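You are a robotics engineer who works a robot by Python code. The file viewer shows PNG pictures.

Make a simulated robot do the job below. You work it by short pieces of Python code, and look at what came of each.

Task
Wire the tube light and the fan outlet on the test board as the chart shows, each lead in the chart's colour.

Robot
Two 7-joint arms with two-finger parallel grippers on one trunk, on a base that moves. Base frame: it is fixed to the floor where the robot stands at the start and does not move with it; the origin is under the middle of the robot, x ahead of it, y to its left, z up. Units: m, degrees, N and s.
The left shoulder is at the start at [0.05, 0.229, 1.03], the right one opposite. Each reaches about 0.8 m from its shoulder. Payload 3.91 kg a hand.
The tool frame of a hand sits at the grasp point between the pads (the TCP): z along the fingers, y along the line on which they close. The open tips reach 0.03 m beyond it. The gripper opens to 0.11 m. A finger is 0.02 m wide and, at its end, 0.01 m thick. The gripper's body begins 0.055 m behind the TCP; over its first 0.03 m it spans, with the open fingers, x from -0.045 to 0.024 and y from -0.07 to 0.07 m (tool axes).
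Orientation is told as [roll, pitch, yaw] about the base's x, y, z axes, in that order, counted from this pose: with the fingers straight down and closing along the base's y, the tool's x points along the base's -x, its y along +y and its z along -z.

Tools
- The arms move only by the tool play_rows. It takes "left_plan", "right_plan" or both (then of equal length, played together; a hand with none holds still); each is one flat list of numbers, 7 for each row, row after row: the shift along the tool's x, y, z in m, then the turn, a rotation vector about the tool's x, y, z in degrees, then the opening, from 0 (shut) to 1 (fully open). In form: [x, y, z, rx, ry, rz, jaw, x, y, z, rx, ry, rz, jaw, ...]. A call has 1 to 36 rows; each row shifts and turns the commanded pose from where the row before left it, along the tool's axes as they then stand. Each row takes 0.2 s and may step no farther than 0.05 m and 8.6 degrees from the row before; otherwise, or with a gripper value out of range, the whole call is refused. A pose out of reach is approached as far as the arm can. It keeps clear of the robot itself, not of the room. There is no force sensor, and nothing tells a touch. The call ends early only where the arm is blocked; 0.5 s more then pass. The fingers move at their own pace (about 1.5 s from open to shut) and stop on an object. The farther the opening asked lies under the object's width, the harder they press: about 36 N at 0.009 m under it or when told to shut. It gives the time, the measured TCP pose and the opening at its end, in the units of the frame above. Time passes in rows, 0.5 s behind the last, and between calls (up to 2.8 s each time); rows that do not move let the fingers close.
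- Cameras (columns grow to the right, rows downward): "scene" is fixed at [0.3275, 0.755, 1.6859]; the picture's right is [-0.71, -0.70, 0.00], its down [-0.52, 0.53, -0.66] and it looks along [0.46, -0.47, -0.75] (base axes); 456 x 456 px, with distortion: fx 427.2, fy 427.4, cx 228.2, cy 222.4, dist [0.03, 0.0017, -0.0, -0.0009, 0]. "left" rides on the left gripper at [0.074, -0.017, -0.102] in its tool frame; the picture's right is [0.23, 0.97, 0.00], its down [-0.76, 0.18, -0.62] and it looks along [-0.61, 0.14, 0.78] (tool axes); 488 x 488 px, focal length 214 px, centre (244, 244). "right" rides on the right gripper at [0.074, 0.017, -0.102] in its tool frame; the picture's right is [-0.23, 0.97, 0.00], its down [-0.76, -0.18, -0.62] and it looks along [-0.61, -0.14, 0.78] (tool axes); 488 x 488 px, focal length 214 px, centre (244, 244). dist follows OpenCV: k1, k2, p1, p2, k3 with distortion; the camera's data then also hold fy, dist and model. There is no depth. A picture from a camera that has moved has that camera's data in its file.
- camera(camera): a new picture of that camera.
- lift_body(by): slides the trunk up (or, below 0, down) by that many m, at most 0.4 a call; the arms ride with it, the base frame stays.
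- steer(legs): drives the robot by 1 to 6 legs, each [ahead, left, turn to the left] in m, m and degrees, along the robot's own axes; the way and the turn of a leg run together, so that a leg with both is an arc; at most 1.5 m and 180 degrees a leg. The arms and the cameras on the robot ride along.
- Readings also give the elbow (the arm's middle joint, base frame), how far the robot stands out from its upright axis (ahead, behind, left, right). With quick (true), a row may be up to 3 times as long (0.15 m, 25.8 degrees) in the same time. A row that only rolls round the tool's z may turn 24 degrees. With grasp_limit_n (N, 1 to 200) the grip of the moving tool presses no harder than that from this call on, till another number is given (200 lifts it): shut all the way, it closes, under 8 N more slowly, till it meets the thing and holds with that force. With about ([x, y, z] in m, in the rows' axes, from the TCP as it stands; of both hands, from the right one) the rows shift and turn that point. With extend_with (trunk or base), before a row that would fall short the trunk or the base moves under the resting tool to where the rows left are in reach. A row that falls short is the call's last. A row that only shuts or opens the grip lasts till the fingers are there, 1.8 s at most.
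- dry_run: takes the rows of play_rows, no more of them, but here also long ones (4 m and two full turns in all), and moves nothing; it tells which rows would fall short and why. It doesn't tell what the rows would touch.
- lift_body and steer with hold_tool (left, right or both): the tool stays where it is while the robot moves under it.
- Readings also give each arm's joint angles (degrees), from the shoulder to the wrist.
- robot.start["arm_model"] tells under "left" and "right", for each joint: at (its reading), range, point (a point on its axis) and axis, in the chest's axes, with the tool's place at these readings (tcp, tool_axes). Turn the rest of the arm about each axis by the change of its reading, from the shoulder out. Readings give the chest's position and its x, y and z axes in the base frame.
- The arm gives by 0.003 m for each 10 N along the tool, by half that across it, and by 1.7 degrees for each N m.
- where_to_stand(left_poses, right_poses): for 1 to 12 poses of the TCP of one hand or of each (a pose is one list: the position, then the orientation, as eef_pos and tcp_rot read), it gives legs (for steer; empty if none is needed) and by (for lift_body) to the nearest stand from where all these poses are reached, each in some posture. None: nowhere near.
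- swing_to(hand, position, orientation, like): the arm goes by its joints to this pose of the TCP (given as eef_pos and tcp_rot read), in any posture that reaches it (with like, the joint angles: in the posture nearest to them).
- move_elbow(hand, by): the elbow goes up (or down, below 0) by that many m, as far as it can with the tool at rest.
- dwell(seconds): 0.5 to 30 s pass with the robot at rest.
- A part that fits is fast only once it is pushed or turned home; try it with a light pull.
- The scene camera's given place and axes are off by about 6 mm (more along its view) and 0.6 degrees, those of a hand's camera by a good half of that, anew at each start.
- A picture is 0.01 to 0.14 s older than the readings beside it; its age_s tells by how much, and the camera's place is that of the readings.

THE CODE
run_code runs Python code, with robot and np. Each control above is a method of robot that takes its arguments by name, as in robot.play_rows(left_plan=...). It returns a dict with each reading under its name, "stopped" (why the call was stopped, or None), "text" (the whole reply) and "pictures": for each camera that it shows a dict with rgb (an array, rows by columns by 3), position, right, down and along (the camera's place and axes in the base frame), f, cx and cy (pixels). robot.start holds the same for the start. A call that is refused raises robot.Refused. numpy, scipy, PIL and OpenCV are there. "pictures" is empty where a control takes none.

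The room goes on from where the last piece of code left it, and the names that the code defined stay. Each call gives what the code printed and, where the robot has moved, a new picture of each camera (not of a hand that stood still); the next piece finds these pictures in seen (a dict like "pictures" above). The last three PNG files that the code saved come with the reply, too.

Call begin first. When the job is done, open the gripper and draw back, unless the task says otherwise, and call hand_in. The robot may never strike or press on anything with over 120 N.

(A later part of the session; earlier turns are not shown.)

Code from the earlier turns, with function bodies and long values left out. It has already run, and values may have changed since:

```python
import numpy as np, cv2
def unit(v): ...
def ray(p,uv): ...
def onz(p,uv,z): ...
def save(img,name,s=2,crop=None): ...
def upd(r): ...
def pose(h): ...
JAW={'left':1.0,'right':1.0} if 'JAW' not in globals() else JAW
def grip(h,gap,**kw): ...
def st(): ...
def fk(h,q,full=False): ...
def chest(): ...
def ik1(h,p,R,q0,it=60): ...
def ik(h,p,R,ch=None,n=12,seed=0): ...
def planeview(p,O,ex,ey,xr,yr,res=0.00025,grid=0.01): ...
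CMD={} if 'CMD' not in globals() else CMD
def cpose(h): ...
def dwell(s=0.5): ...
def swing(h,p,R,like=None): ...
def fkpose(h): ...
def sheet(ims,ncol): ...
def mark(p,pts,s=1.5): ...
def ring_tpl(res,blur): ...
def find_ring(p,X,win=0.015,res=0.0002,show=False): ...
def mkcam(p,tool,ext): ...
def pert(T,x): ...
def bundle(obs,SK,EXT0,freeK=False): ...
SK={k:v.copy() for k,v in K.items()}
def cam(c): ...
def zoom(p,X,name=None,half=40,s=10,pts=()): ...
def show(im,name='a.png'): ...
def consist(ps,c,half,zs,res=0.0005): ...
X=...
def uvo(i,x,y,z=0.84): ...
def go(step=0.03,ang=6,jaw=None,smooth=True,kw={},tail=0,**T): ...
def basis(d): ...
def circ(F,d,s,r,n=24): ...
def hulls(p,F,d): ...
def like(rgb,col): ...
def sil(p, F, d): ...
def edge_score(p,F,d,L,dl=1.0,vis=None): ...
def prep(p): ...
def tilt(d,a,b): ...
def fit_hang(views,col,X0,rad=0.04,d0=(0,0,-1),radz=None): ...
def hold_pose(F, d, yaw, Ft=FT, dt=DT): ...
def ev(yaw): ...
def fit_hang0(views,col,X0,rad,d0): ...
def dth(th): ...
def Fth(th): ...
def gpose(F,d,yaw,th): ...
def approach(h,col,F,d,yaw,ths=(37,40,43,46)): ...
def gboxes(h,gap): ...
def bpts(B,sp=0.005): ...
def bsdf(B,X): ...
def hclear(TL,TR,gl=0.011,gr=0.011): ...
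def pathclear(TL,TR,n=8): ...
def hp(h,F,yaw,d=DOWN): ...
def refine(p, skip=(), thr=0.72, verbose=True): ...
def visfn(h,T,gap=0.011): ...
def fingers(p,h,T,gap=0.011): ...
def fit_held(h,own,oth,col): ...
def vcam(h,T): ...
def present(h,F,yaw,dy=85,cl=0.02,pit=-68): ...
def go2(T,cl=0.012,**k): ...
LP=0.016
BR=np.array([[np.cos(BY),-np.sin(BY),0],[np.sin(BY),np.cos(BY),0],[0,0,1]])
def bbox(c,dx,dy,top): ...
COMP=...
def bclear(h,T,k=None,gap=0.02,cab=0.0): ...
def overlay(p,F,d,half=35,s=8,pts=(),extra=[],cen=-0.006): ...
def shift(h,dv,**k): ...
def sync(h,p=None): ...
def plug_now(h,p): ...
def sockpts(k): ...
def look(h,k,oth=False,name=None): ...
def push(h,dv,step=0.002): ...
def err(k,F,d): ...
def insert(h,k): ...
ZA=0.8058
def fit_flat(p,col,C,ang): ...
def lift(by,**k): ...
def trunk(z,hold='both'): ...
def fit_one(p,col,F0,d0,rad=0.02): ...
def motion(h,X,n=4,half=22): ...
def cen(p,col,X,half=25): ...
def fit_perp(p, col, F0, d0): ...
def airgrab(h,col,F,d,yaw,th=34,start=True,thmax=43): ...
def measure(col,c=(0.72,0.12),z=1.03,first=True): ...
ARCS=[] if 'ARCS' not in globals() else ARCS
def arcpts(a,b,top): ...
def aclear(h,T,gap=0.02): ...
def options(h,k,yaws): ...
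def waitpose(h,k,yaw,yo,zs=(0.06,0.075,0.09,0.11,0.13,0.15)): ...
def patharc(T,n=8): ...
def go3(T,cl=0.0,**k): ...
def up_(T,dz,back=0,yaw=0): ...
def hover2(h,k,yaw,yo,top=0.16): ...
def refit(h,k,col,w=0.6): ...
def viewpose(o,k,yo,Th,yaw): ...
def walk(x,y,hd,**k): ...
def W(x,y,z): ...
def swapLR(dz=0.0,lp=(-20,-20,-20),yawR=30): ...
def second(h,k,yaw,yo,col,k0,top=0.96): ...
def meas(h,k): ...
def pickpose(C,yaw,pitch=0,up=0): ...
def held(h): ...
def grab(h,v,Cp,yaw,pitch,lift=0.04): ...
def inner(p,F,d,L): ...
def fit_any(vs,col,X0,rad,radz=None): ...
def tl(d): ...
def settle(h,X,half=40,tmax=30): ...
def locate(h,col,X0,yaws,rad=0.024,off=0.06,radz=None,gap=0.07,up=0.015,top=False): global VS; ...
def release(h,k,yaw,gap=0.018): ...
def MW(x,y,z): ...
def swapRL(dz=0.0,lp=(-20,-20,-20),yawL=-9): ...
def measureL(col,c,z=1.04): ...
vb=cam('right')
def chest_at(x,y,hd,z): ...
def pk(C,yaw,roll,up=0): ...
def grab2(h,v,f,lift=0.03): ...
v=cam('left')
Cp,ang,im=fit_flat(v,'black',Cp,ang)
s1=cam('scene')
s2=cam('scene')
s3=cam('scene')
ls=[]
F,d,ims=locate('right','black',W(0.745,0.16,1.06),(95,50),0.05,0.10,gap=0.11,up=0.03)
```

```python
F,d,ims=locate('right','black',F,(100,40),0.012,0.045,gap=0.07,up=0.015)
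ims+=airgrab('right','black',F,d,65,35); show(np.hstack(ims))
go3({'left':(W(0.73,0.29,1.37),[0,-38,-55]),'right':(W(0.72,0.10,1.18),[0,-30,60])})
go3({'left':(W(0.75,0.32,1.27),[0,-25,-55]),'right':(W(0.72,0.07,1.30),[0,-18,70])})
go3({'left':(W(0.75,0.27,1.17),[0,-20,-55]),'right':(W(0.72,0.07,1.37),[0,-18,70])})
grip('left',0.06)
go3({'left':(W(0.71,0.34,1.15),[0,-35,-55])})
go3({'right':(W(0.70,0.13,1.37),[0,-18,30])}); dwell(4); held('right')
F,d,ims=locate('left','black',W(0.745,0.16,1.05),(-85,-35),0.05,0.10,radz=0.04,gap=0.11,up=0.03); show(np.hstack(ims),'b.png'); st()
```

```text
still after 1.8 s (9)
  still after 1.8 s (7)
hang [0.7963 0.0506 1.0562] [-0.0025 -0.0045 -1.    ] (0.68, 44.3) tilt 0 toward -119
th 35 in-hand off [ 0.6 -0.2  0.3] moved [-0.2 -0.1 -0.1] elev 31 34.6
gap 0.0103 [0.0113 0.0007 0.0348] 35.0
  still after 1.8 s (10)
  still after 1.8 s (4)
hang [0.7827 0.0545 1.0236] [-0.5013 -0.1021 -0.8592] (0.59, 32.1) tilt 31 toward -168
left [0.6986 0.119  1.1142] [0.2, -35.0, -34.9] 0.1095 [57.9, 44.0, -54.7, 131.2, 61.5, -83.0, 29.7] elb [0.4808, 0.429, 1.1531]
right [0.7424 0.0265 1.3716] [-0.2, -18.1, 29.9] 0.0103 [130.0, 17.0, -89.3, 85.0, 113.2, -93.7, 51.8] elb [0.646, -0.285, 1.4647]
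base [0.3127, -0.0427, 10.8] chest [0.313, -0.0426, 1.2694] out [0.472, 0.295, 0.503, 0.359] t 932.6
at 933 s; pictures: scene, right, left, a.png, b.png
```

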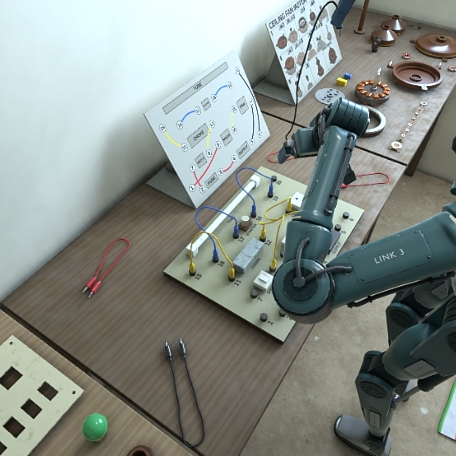

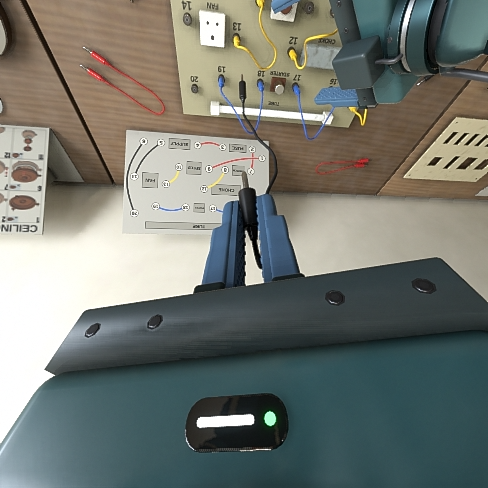

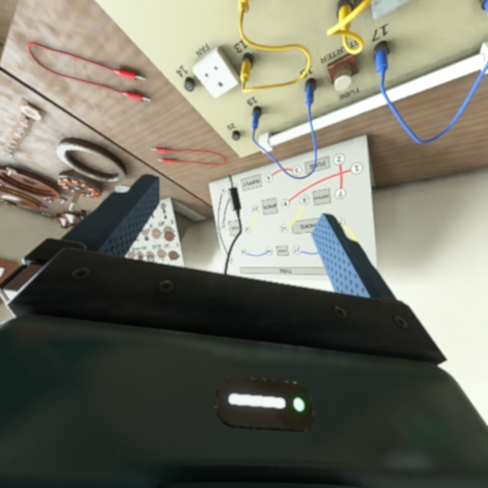

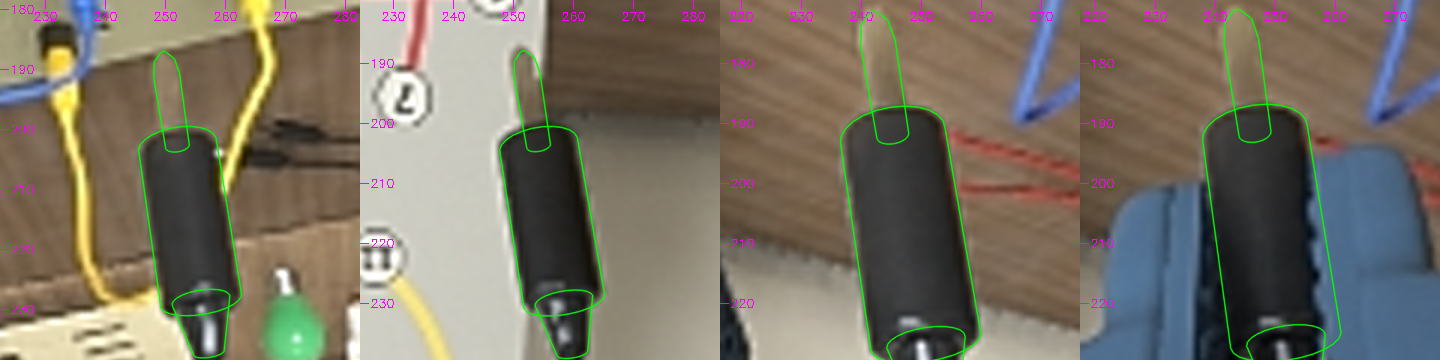

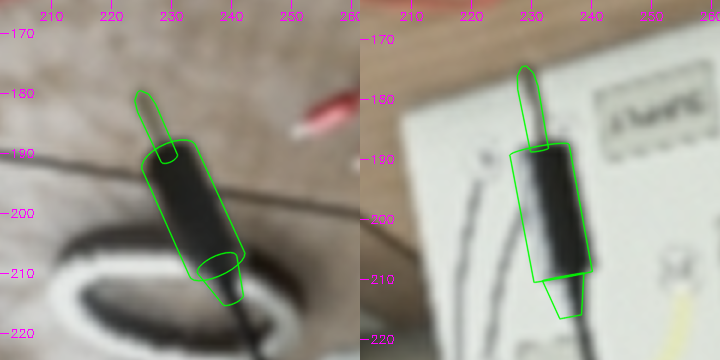

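```python
Pold,Rold=cpose('right')
go3({'right':(W(0.73,0.10,1.38),[0,-18,95]),'left':(W(0.69,0.30,1.12),[0,-35,-60])},ang=5); dwell(3)
Pn,Rn=cpose('right'); X0=Pn+Rn@Rold.T@(F-Pold); print(X0,tl(Rn@Rold.T@d))
F,d,ims=locate('left','black',X0,(-100,-30),0.03,0.07,gap=0.11,up=0.03)
F,d,ims2=locate('left','black',F,(-20,-80),0.012,0.05,gap=0.07,up=0.025); show(np.hstack(ims+ims2)); st()
```

```text
[0.764  0.0444 1.0336] tilt 31 toward -103
  still after 1.8 s (7)
  still after 1.8 s (4)
hang [0.7803 0.0425 1.0327] [-0.0501 -0.4719 -0.8802] (0.53, 32.8) tilt 28 toward -96
  still after 1.8 s (6)
  still after 1.8 s (11)
hang [0.7799 0.0433 1.0341] [-0.0811 -0.4799 -0.8736] (0.62, 32.4) tilt 29 toward -100
left [0.7713 0.1007 1.093 ] [-0.1, -35.2, -79.7] 0.0704 [63.4, 33.7, -57.3, 97.4, 89.8, -79.8, -34.9] elb [0.5275, 0.3944, 1.1586]
right [ 0.7726 -0.0039  1.3807] [0.1, -18.1, 94.5] 0.0103 [118.3, 21.1, -77.2, 73.0, 118.5, -101.7, -20.9] elb [0.6756, -0.3025, 1.4142]
base [0.3127, -0.0427, 10.8] chest [0.3125, -0.0437, 1.2692] out [0.533, 0.295, 0.46, 0.392] t 953.6
at 954 s; pictures: scene, right, left, a.png
```

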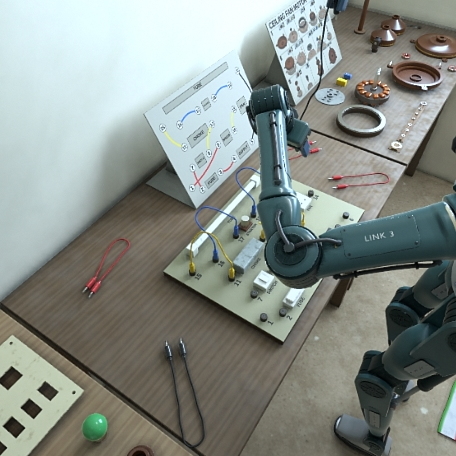

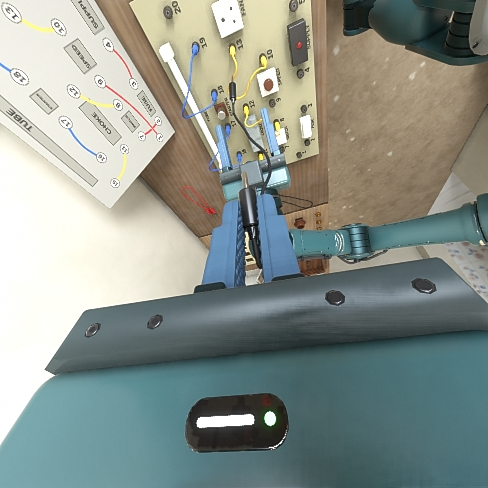

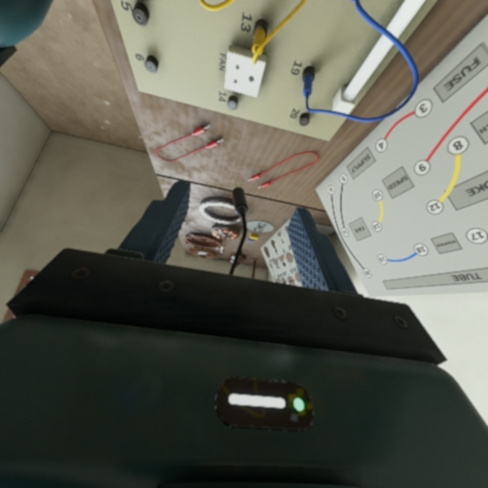

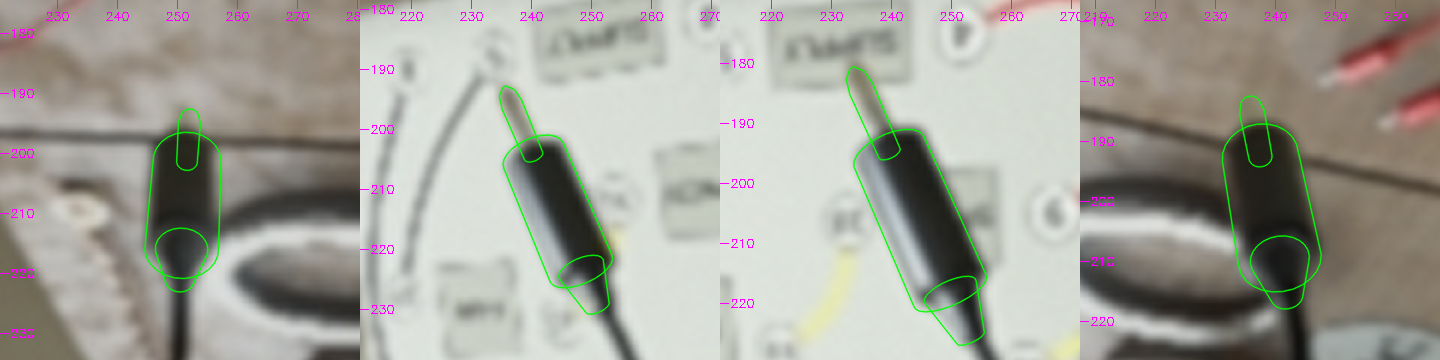

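```python
ims=airgrab('left','black',F,d,-65,31); show(np.hstack(ims))
ims=measure('black',W(0.70,0.12,0),1.07); show(np.hstack(ims),'b.png'); st()
options('left',5,(-60,-40,-20,0,10)); options('right',14,(30,50,70,90))
```

```text
th 31 in-hand off [-0.5 -0.5  1.2] moved [ 0.3 -0.   0.1] elev 13 23.9
gap 0.0101 [ 0.0099 -0.0006  0.0359] 30.8
held left [ 0.0103 -0.0008  0.0343] th 31.3 change [ 0.42 -0.19 -1.59  0.23] score 28.5
held right [0.0114 0.0006 0.0347] th 36.9 change [ 0.18 -0.14 -0.13  0.92] score 24.8
left [0.7349 0.1018 1.1335] [-0.1, -31.4, -31.9] 0.0105 [69.2, 36.9, -61.2, 121.2, 65.6, -85.9, 33.3] elb [0.5263, 0.4046, 1.1861]
right [ 0.7447 -0.0728  1.134 ] [-0.4, -37.1, 53.3] 0.0103 [103.3, 54.7, -100.9, 131.3, 71.8, -55.3, 41.7] elb [0.637, -0.4593, 1.3121]
base [0.3127, -0.0427, 10.8] chest [0.3138, -0.0417, 1.2699] out [0.473, 0.295, 0.47, 0.533] t 971.3
left 5 yaw -60 clear 5, arcs 28 (31.0, array([ 35.,  32., -79., 113.,  37., -58.,   7.]))
left 5 yaw -40 clear 0, arcs 40 (28.0, array([ 32.,  29., -80., 116.,  20., -65.,  34.]))
left 5 yaw -20 clear -1, arcs 62 (28.0, array([ 30.,  24., -82., 116.,   7., -77.,  56.]))
left 5 yaw 0 clear -2, arcs 76 (26.0, array([ 27.,  18., -82., 113.,  -0., -89.,  73.]))
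left 5 yaw 10 clear -1, arcs 78 (20.0, array([ 26.,  14., -81., 110.,  -3., -95.,  81.]))
right 14 yaw 30 clear 6, arcs 73 (35.0, array([ 45.,  39., -86., 109.,  14., -59.,  66.]))
right 14 yaw 50 clear 9, arcs 80 (37.0, array([ 48.,  44., -88., 107.,  28., -43.,  41.]))
right 14 yaw 70 clear 11, arcs 84 (43.0, array([ 53.,  46., -90., 101.,  57., -33.,   2.]))
right 14 yaw 90 clear 15, arcs 89 (52.0, array([ 53.,  44., -85.,  92.,  87., -39., -42.]))
at 971 s; pictures: scene, right, left, a.png, b.png
```

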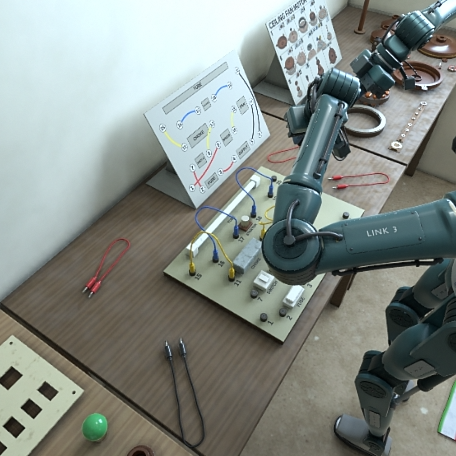

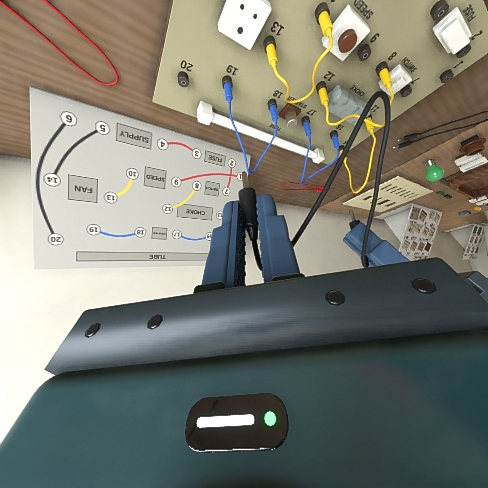

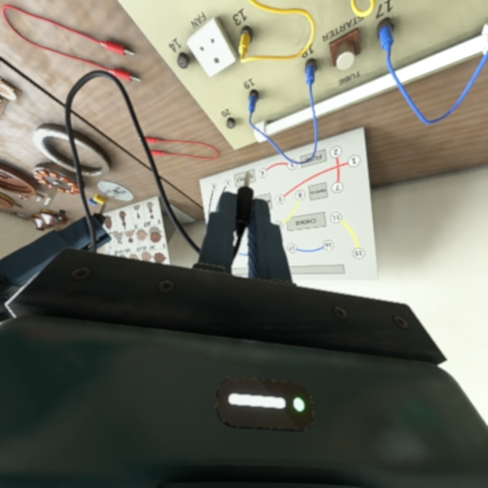

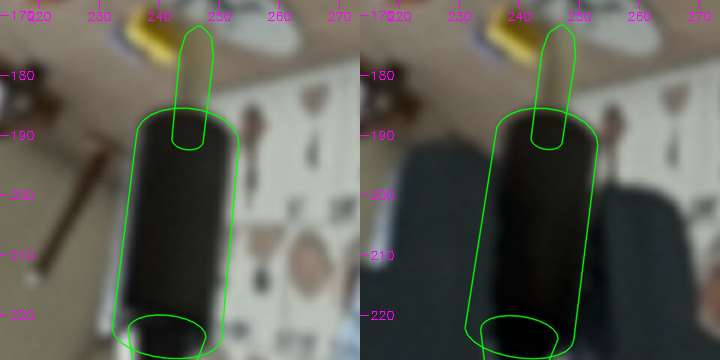

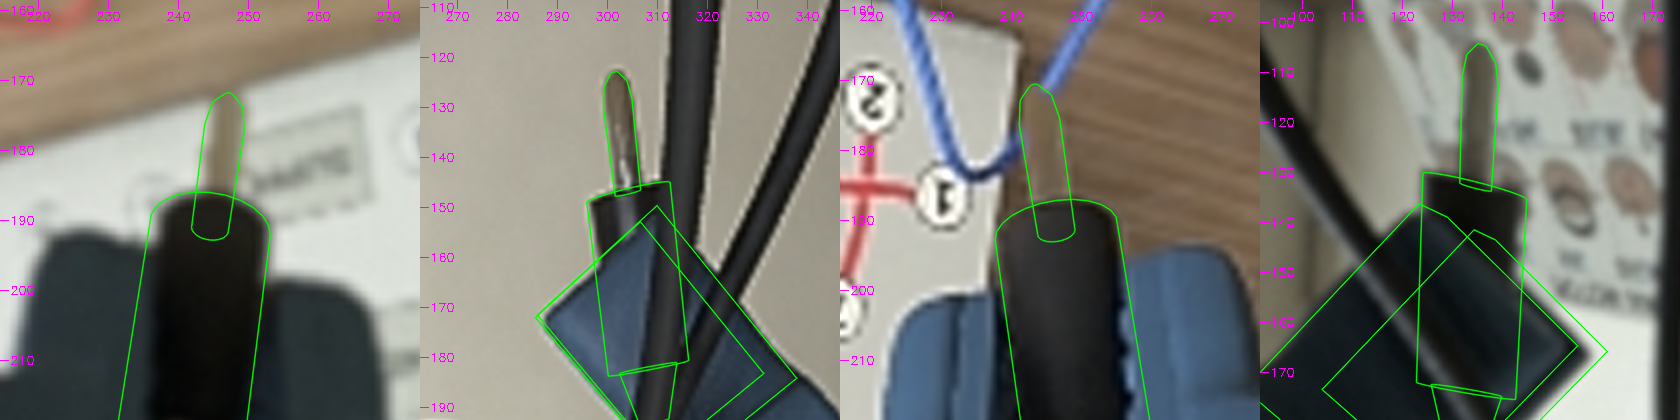

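```python
COMP[1]=bbox((0.628,0.0635),.040,.072,.843)
k=14; Th=hp('right',SK[k]+[0,0,0.025],78); To=hp('left',SK[5]+[0.01,0.02,0.17],-25)
go3({'right':up_(Th,0.2,0.02,78),'left':up_(To,0.08)})
go3({'right':up_(Th,0.03),'left':To},step=0.02); go3({'right':Th},step=0.012)
p,F,d,ims=look('right',k); show(np.hstack(ims)); st()
```

```text
refine right [6] [-0.1  0.4  0.6] res 0.02
  tip-socket mm [1.18 0.04 9.64] F height 25.64 d [ 0.     0.001 -1.   ] tool-cmd [1.1 0.  0.6] gap 0.0103
left [0.641  0.0287 1.0366] [-0.2, -31.1, -24.8] 0.0105 [59.7, 28.0, -80.1, 134.8, 39.0, -90.5, 62.1] elb [0.5384, 0.3606, 1.1267]
right [ 0.7712 -0.0627  0.8911] [0.0, -36.9, 77.7] 0.0103 [75.0, 44.2, -113.6, 101.2, 74.0, -22.8, -5.1] elb [0.6658, -0.4167, 1.1992]
base [0.3127, -0.0427, 10.8] chest [0.3135, -0.0433, 1.2682] out [0.492, 0.295, 0.418, 0.503] t 976.4
at 976 s; pictures: scene, right, left, a.png
```

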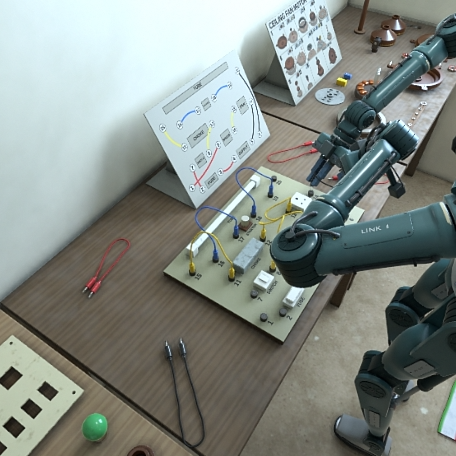

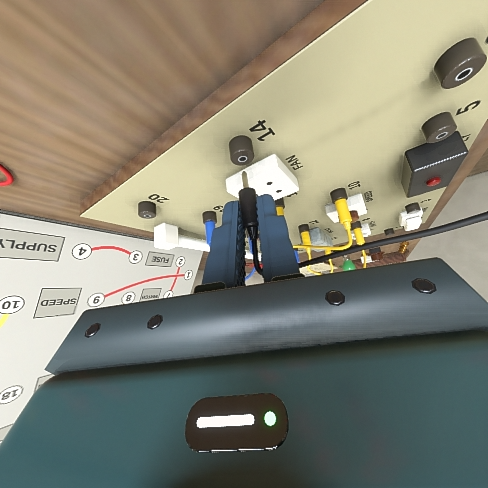

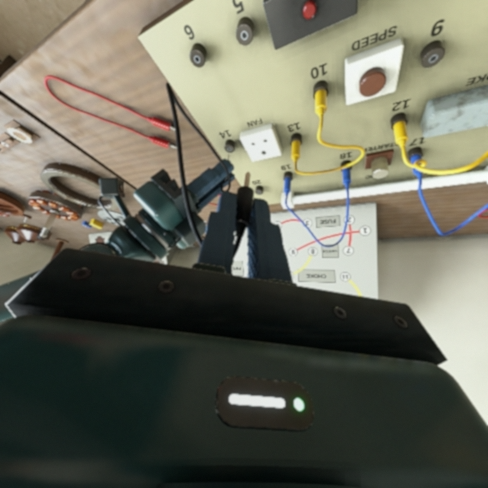

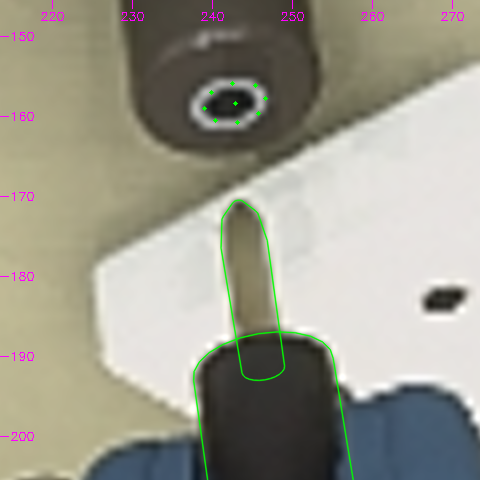

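```python
for c in('right','left'):
    q=refine(cam(c),skip=(6,),thr=0.66); o=find_ring(q,SK[6],0.003)
    if o: X=onz(q,o[0],SK[6][2]); print(c,(X-SK[6])*1000,o[1],list(q['rings']))
    if c=='right': Xr=X
print(np.linalg.norm(SK[1]-SK[2]),(SK[6]-SK[5])@BR,(SK[5]-SK[4])@BR,(SK[3]-SK[2])@BR)
SK[6]=(SK[6]+Xr+X)/3
ims=insert('right',14); show(np.hstack(ims))
```

```text
refine right [14] [-0.6  0.6  0.5] res 0.03
right [-0.3658  0.0686  0.    ] 0.8637938499450684 [14]
  refine left [5] [-0.3  0.7 -0.3] res 0.03
0.04597612526853286 [ 0.    -0.055  0.   ] [ 0.0002 -0.1196  0.    ] [ 0.0001 -0.1046  0.    ]
  align [-0.77  0.15  2.39] [6, 14]
  enter [ 0.02 -1.19 -3.44] give 0.6
  mid [-0.18 -0.76 -9.42] give 2.6
  seat height -0.05 give 5.0
  pull: height -0.41 give -1.6 gap 0.0103
at 985 s; pictures: scene, right, a.png
```

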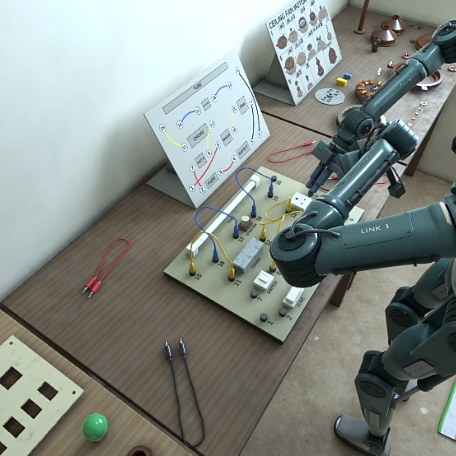

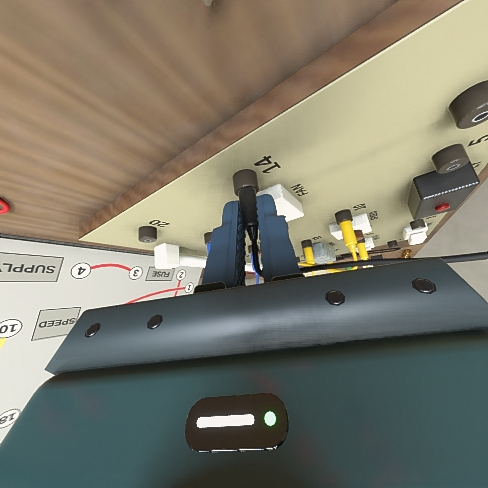

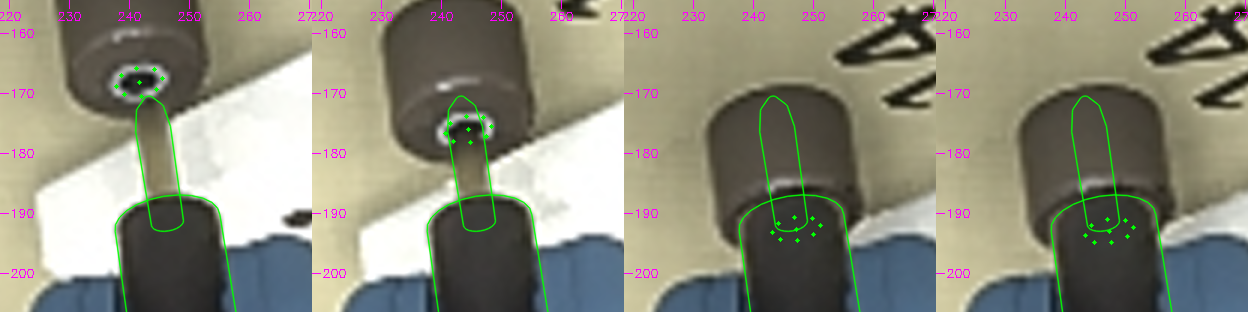

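```python
release('right',14,78)
go3({'right':([0.72,-0.19,0.98],[0,-38,85])})
k=5; Th=hp('left',SK[k]+[0,0,0.025],-35); print(bclear('left',hp('left',SK[k],-35),k,0.018))
go3({'left':up_(Th,0.03)},step=0.02); go3({'left':Th},step=0.012)
p,F,d,ims=look('left',k,True); show(np.hstack(ims)); st()
```

```text
0.004436464122331826
  tip-socket mm [-0.28 -1.24  9.63] F height 25.63 d [ 0.    -0.008 -1.   ] tool-cmd [-0.3 -0.9  0.6] gap 0.0106
left [0.6326 0.0106 0.8908] [-0.4, -31.5, -34.6] 0.0106 [47.0, 29.4, -93.7, 120.1, 20.8, -67.3, 52.6] elb [0.4945, 0.3645, 1.0756]
right [ 0.7203 -0.1902  0.9801] [-0.3, -37.9, 85.0] 0.0183 [84.2, 75.7, -111.9, 120.5, 101.2, -35.4, -43.8] elb [0.5507, -0.5319, 1.251]
base [0.3127, -0.0427, 10.8] chest [0.3133, -0.0428, 1.2694] out [0.422, 0.295, 0.421, 0.591] t 992.7
at 993 s; pictures: scene, right, left, a.png
```

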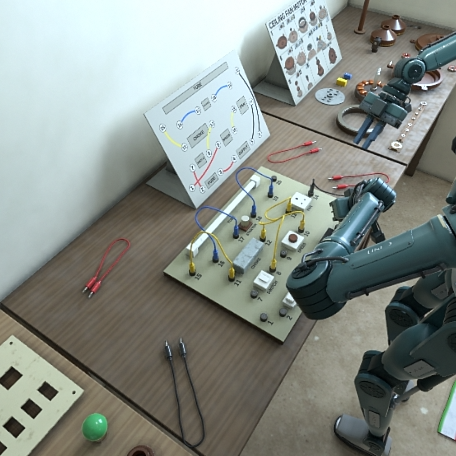

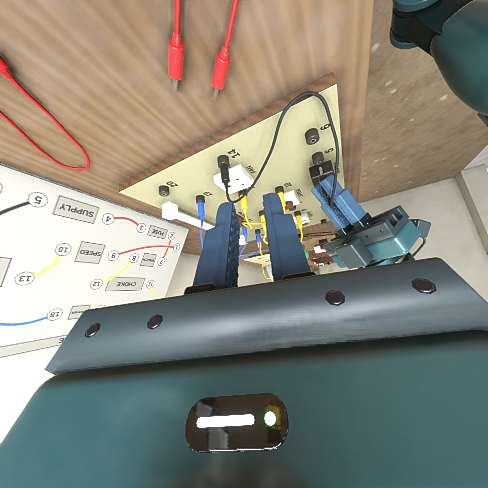

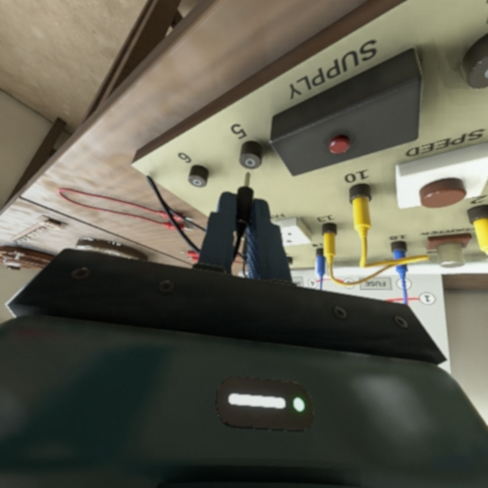

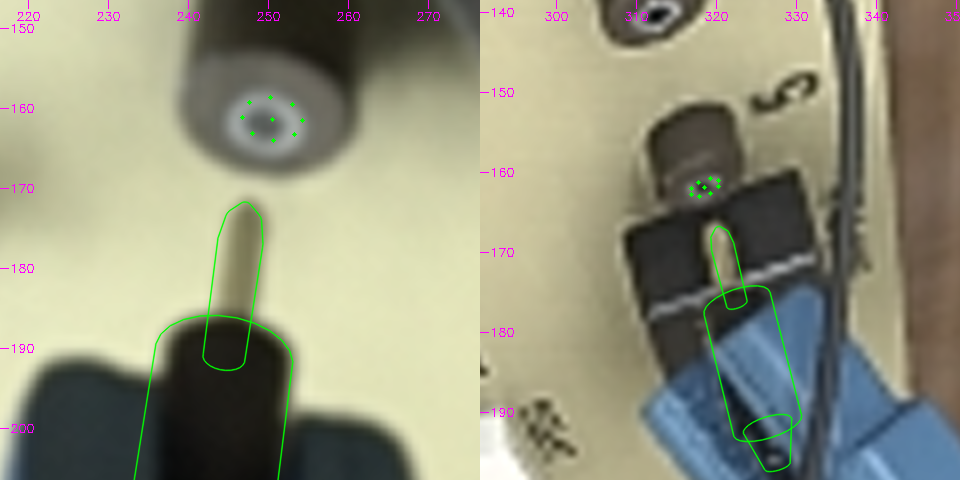

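```python
ims=insert('left',5); show(np.hstack(ims))
release('left',5,-35)
go3({'left':([0.58,0.10,1.05],[0,-25,-30])})
go3({'right':([0.71,-0.13,1.03],[0,-15,60])}); dwell(0.5)
vb=cam('right'); save(vb['rgb'][:290][::-1,::-1],'b.png',2.5)
```

```text
align [0.49 0.11 2.47] [6]
  enter [-1.47 -0.47 -2.89] give 1.1
  mid [-0.16 -0.69 -8.92] give 3.1
  seat height -0.32 give 4.7
  pull: height -0.3 give -1.2 gap 0.0106
  off left [ 0.0046 -0.0266 -0.0459] 2.9 : [[0.9826, 0.186, 0.0], [-0.186, 0.9826, -0.0001], [0.0, 0.0001, 1.0]]
Traceback (most recent call last):
  File "code102", line 4, in <module>
    go3({'left':([0.58,0.10,1.05],[0,-25,-30])})
    ~~~^^^^^^^^^^^^^^^^^^^^^^^^^^^^^^^^^^^^^^^^^
RuntimeError: move fell short
at 1006 s; pictures: scene, left, a.png
```

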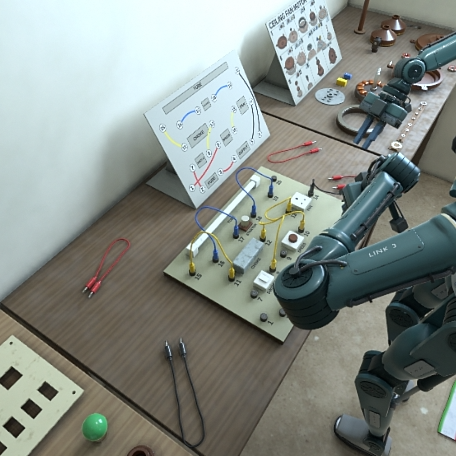

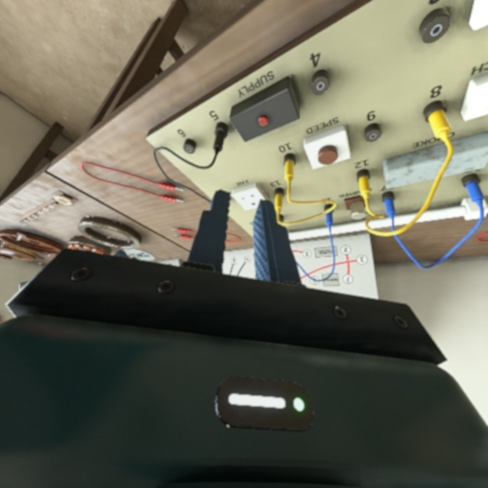

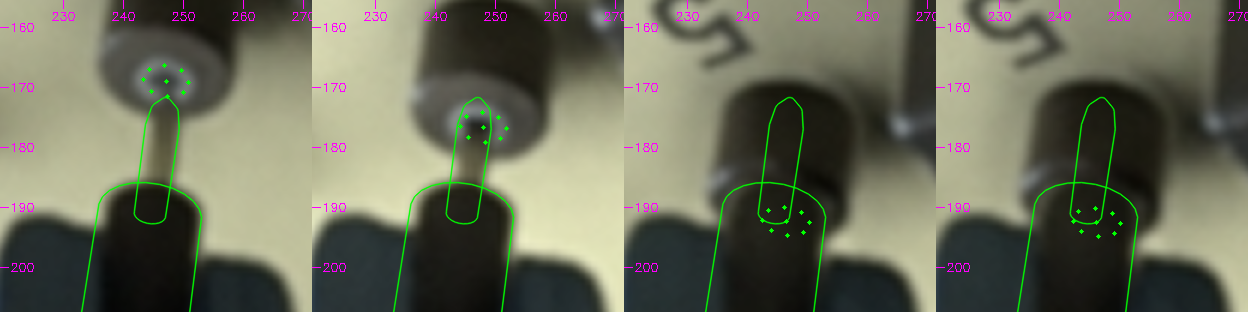

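```python
go3({'left':([0.62,0.09,1.07],[0,-20,-35])}); go3({'left':([0.68,0.20,1.10],[0,-20,-25])})
go3({'right':([0.74,-0.09,1.05],[0,-5,60])}); dwell(0.5); va=cam('right')
go3({'right':([0.69,-0.15,0.98],[0,-35,95])}); dwell(0.5); vb=cam('right')
show(np.hstack([cv2.resize(np.ascontiguousarray(v['rgb'][:290][::-1,::-1]),None,fx=1.8,fy=1.8) for v in(va,vb)]))
```

```text
at 1013 s; pictures: scene, right, left, a.png
```

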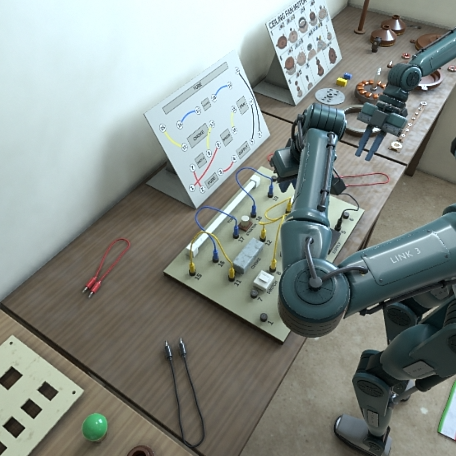

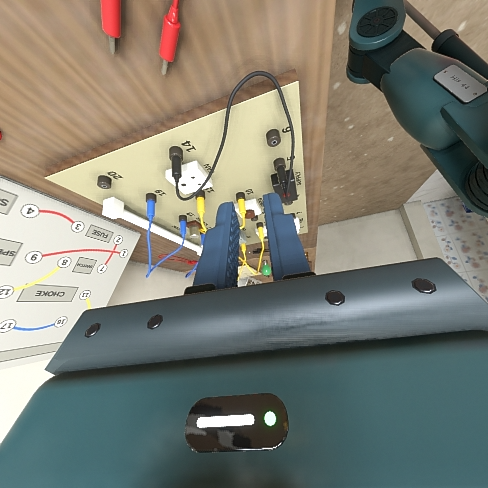

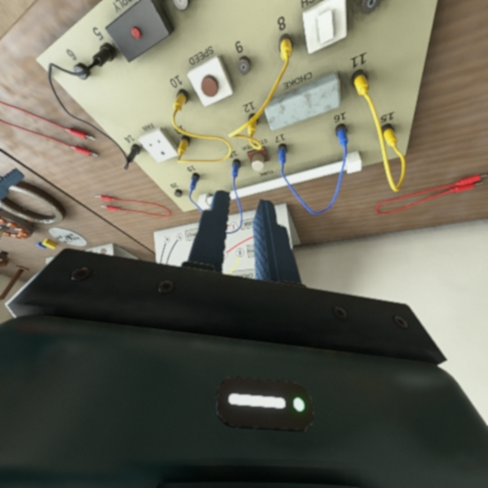

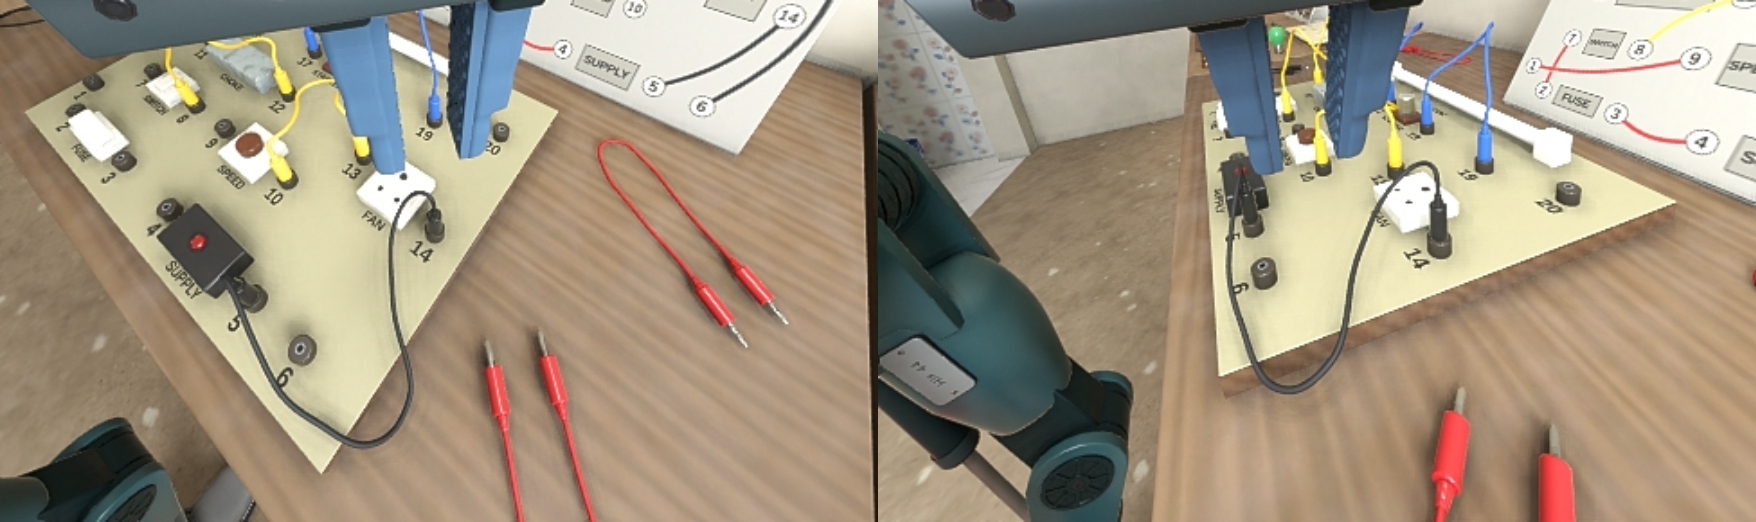

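```python
ARCS.append((5,14,0.90))
go3({'right':(W(0.68,-0.06,1.10),[0,-25,50])})
walk(0.265,0.13,10.5); trunk(1.19)
Cp,ang=np.array([0.688,0.527]),-30
JAW['left']=0.025/0.11
go3({'left':([0.68,0.50,1.04],[0,-10,-30])})
go3({'left':pickpose(Cp,ang,0,0.045)}); dwell(0.5)
v=cam('left'); Cp,ang,im=fit_flat(v,'black',Cp,ang); show(im); st()
```

```text
base [0.2635, 0.1304, 10.8] edge distance 0.281 
flat [0.6862 0.5285 0.8058] -28.7 16.8
left [0.6876 0.5265 0.8739] [0.0, 0.3, -29.9] 0.0252 [63.2, 52.6, -75.0, 88.0, 74.2, -83.0, -6.4] elb [0.4098, 0.626, 1.1063]
right [0.6739 0.0081 1.0999] [-0.1, -25.0, 50.0] 0.0183 [113.2, 67.9, -97.4, 133.4, 94.5, -71.9, 27.6] elb [0.5322, -0.3421, 1.2451]
base [0.2634, 0.1308, 10.8] chest [0.2657, 0.1289, 1.1921] out [0.545, 0.295, 0.531, 0.569] t 1023.5
at 1023 s; pictures: scene, right, left, a.png
```

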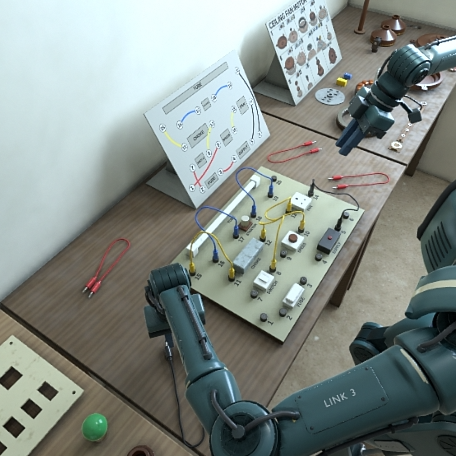

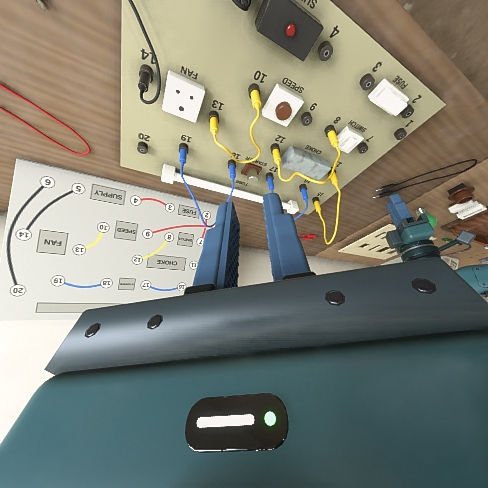

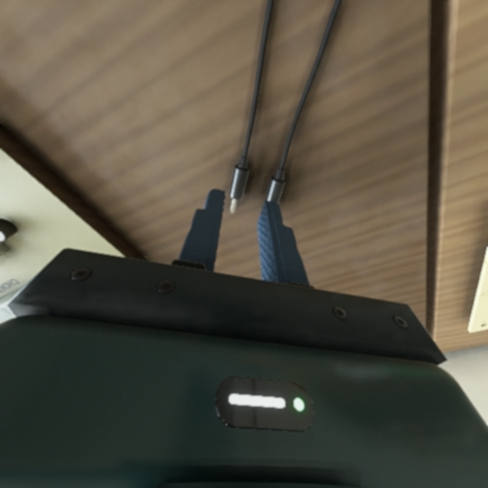

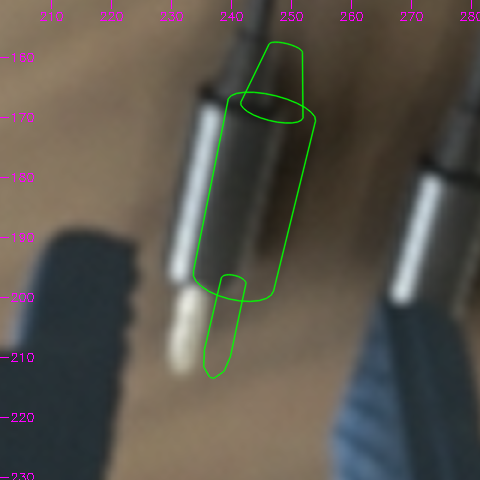

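```python
a=onz(v,(231.6,212.3),ZA); b=onz(v,(243.2,157),ZA); dd=unit(a-b); Cp=(a-0.0285*dd)[:2]; ang=np.degrees(np.arctan2(dd[1],dd[0])); print(Cp,ang,np.linalg.norm(a-b))
im0=overlay(v,a-LP*dd,dd,45,5)
im=grab('left',v,Cp,ang,0); show(np.hstack([im0,im]))
go3({'left':([0.68,0.53,1.05],[0,-35,-30])},step=0.02); held('left')
trunk(1.275)
go3({'left':([0.72,0.52,1.30],[0,-65,-25])},step=0.02); held('left')
go3({'left':([0.74,0.48,1.52],[0,-75,-25])},step=0.02); held('left'); st()
```

```text
[0.684  0.5243] -28.843928532369375 0.04928362586272058
gap 0.0105
gap 0.0105
left [0.7391 0.4763 1.519 ] [0.3, -74.9, -24.9] 0.0105 [100.1, 53.8, -44.8, 90.2, 91.1, -68.5, 5.6] elb [0.4137, 0.6344, 1.3287]
right [0.674  0.0082 1.0997] [-0.1, -25.1, 50.1] 0.0183 [103.1, 68.6, -106.0, 135.7, 77.8, -62.0, 31.0] elb [0.5362, -0.3396, 1.3042]
base [0.2634, 0.1308, 10.8] chest [0.2649, 0.1289, 1.2786] out [0.565, 0.295, 0.542, 0.573] t 1039.3
at 1039 s; pictures: scene, left, a.png
```

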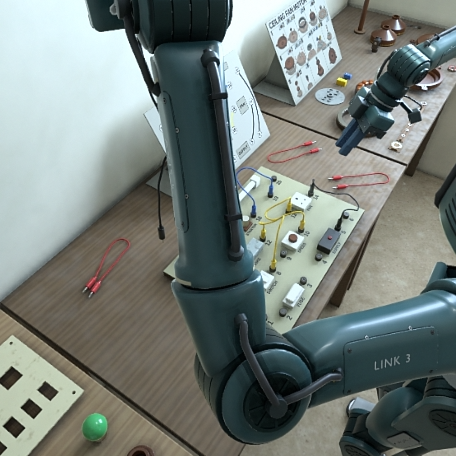

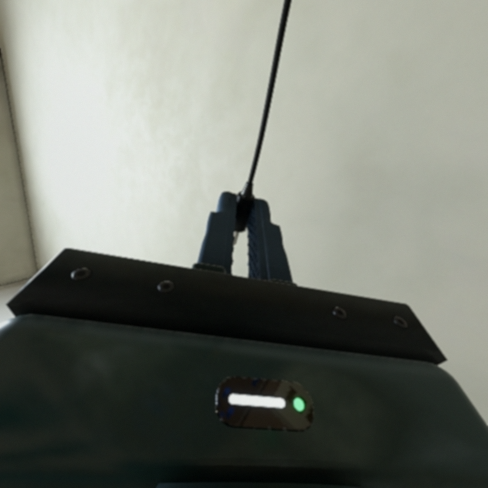

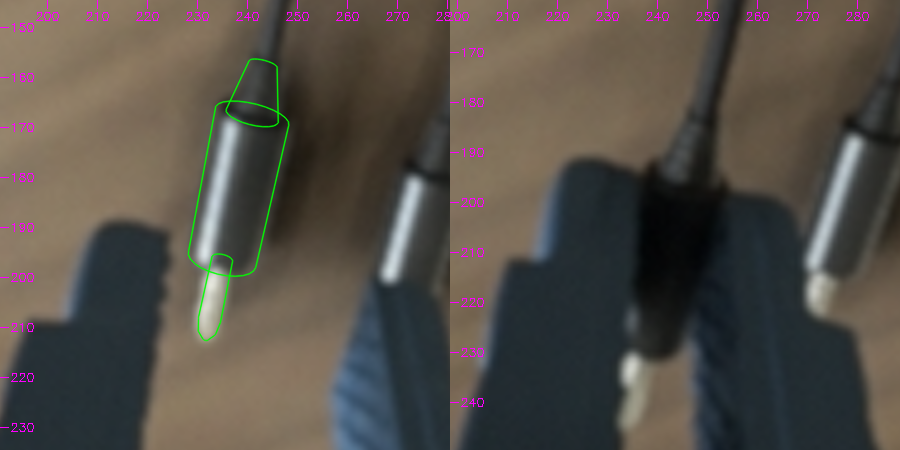

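```python
o,dr=ray(seen['scene'],(162,234)); P=pose('left')[0]; t=((P-o)[:2]@dr[:2])/(dr[:2]@dr[:2]); Xh=o+t*dr; print(Xh); drop=P[2]-Xh[2]
zH=1.055+drop; print(zH)
go3({'left':(W(0.72,0.18,zH),[0,-75,-50])},step=0.02)
walk(0.27,-0.07,10.5); walk(0.32,-0.075,10.5); held('left'); dwell(3)
X0=pose('left')[0]+[0.005,0,-drop-0.012]
F,d,ims=locate('right','black',X0,(95,50),0.05,0.10,gap=0.11,up=0.03); show(np.hstack(ims)); st()
```

```text
[0.7483 0.491  1.1106]
1.4633728378320598
base [0.2713, -0.0704, 10.8] edge distance 0.311 
base [0.3195, -0.0761, 10.9] edge distance 0.265 
  still after 1.8 s (13)
  still after 1.8 s (7)
hang [0.7773 0.0415 1.0377] [ 0.0098 -0.0126 -0.9999] (0.65, 43.3) tilt 1 toward -52
left [0.7679 0.0448 1.4621] [1.2, -74.6, -50.6] 0.0105 [96.0, 38.2, -50.2, 105.8, 91.4, -57.1, 14.6] elb [0.5401, 0.3835, 1.314]
right [ 0.7002 -0.0411  1.1059] [0.2, -35.1, 49.9] 0.1101 [99.0, 37.7, -102.5, 134.3, 57.7, -63.1, 67.5] elb [0.6952, -0.4127, 1.309]
base [0.3197, -0.0761, 10.9] chest [0.3213, -0.0756, 1.2756] out [0.491, 0.295, 0.482, 0.467] t 1057.3
at 1057 s; pictures: scene, right, left, a.png
```

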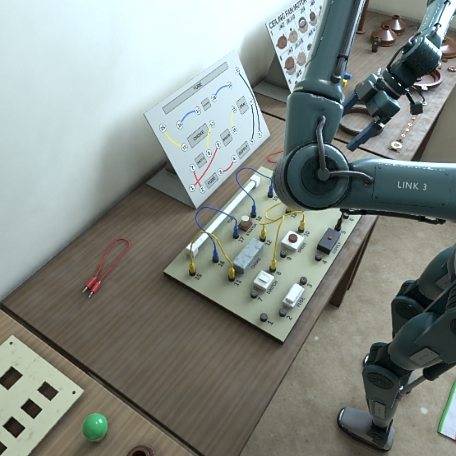

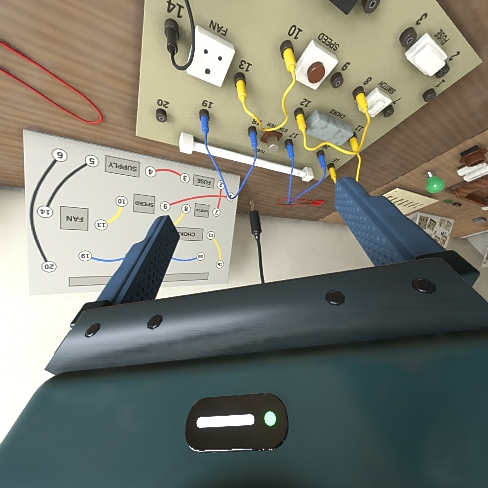

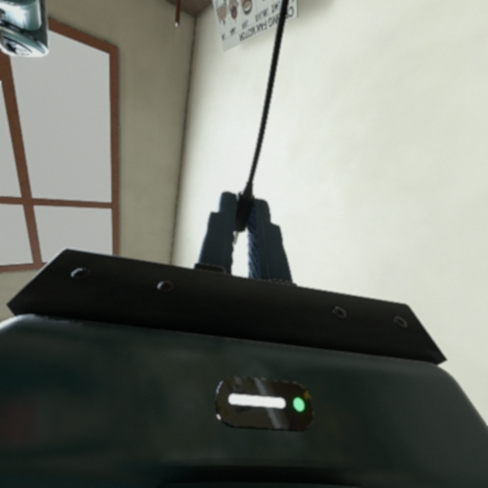

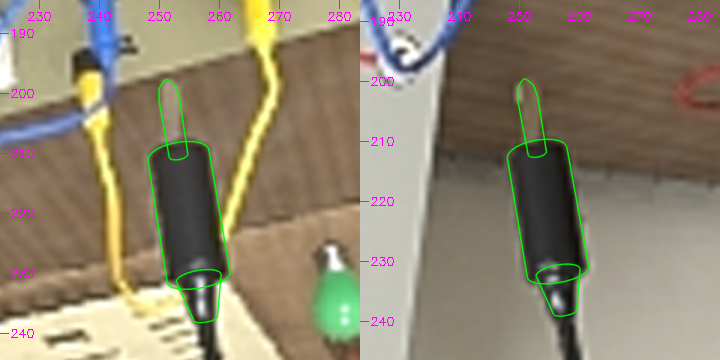

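```python
F,d,ims=locate('right','black',F,(100,40),0.012,0.045,gap=0.07,up=0.015)
ims+=airgrab('right','black',F,d,65,35); show(np.hstack(ims))
go3({'left':(W(0.73,0.29,1.39),[0,-70,-55]),'right':(W(0.72,0.10,1.18),[0,-30,60])})
go3({'left':(W(0.75,0.30,1.30),[0,-55,-55]),'right':(W(0.72,0.07,1.31),[0,-18,70])})
go3({'left':(W(0.75,0.24,1.24),[0,-40,-55]),'right':(W(0.72,0.07,1.38),[0,-18,70])})
grip('left',0.06)
go3({'left':(W(0.71,0.34,1.20),[0,-35,-55])})
go3({'right':(W(0.71,0.13,1.38),[0,-18,45])}); dwell(5); held('right')
F,d,ims=locate('left','black',W(0.745,0.165,1.04),(-85,-30),0.05,0.10,radz=0.04,gap=0.11,up=0.03); show(np.hstack(ims),'b.png'); st()
```

```text
still after 2.3 s (13)
  still after 1.8 s (10)
hang [0.7779 0.0416 1.0371] [-0.0012 -0.0084 -1.    ] (0.68, 45.9) tilt 0 toward -98
th 35 in-hand off [ 0.7  0.1 -0.4] moved [0.  0.4 1.1] elev 31 35.1
gap 0.0102 [0.0114 0.0007 0.0341] 35.2
  still after 1.8 s (6)
  still after 1.8 s (4)
hang [0.802  0.0053 1.0215] [-0.3157  0.3333 -0.8884] (0.62, 32.1) tilt 27 toward 133
left [0.6982 0.0833 1.1056] [-0.2, -35.2, -29.6] 0.1098 [68.0, 47.4, -69.8, 133.4, 58.3, -75.9, 42.2] elb [0.4905, 0.4096, 1.1984]
right [ 0.7603 -0.0076  1.3805] [0.2, -18.0, 44.7] 0.0102 [133.9, 18.6, -96.1, 83.0, 121.0, -87.6, 32.1] elb [0.6417, -0.3267, 1.4806]
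base [0.3197, -0.0761, 10.9] chest [0.3208, -0.0765, 1.2743] out [0.48, 0.295, 0.511, 0.372] t 1092.1
at 1092 s; pictures: scene, right, left, a.png, b.png
```

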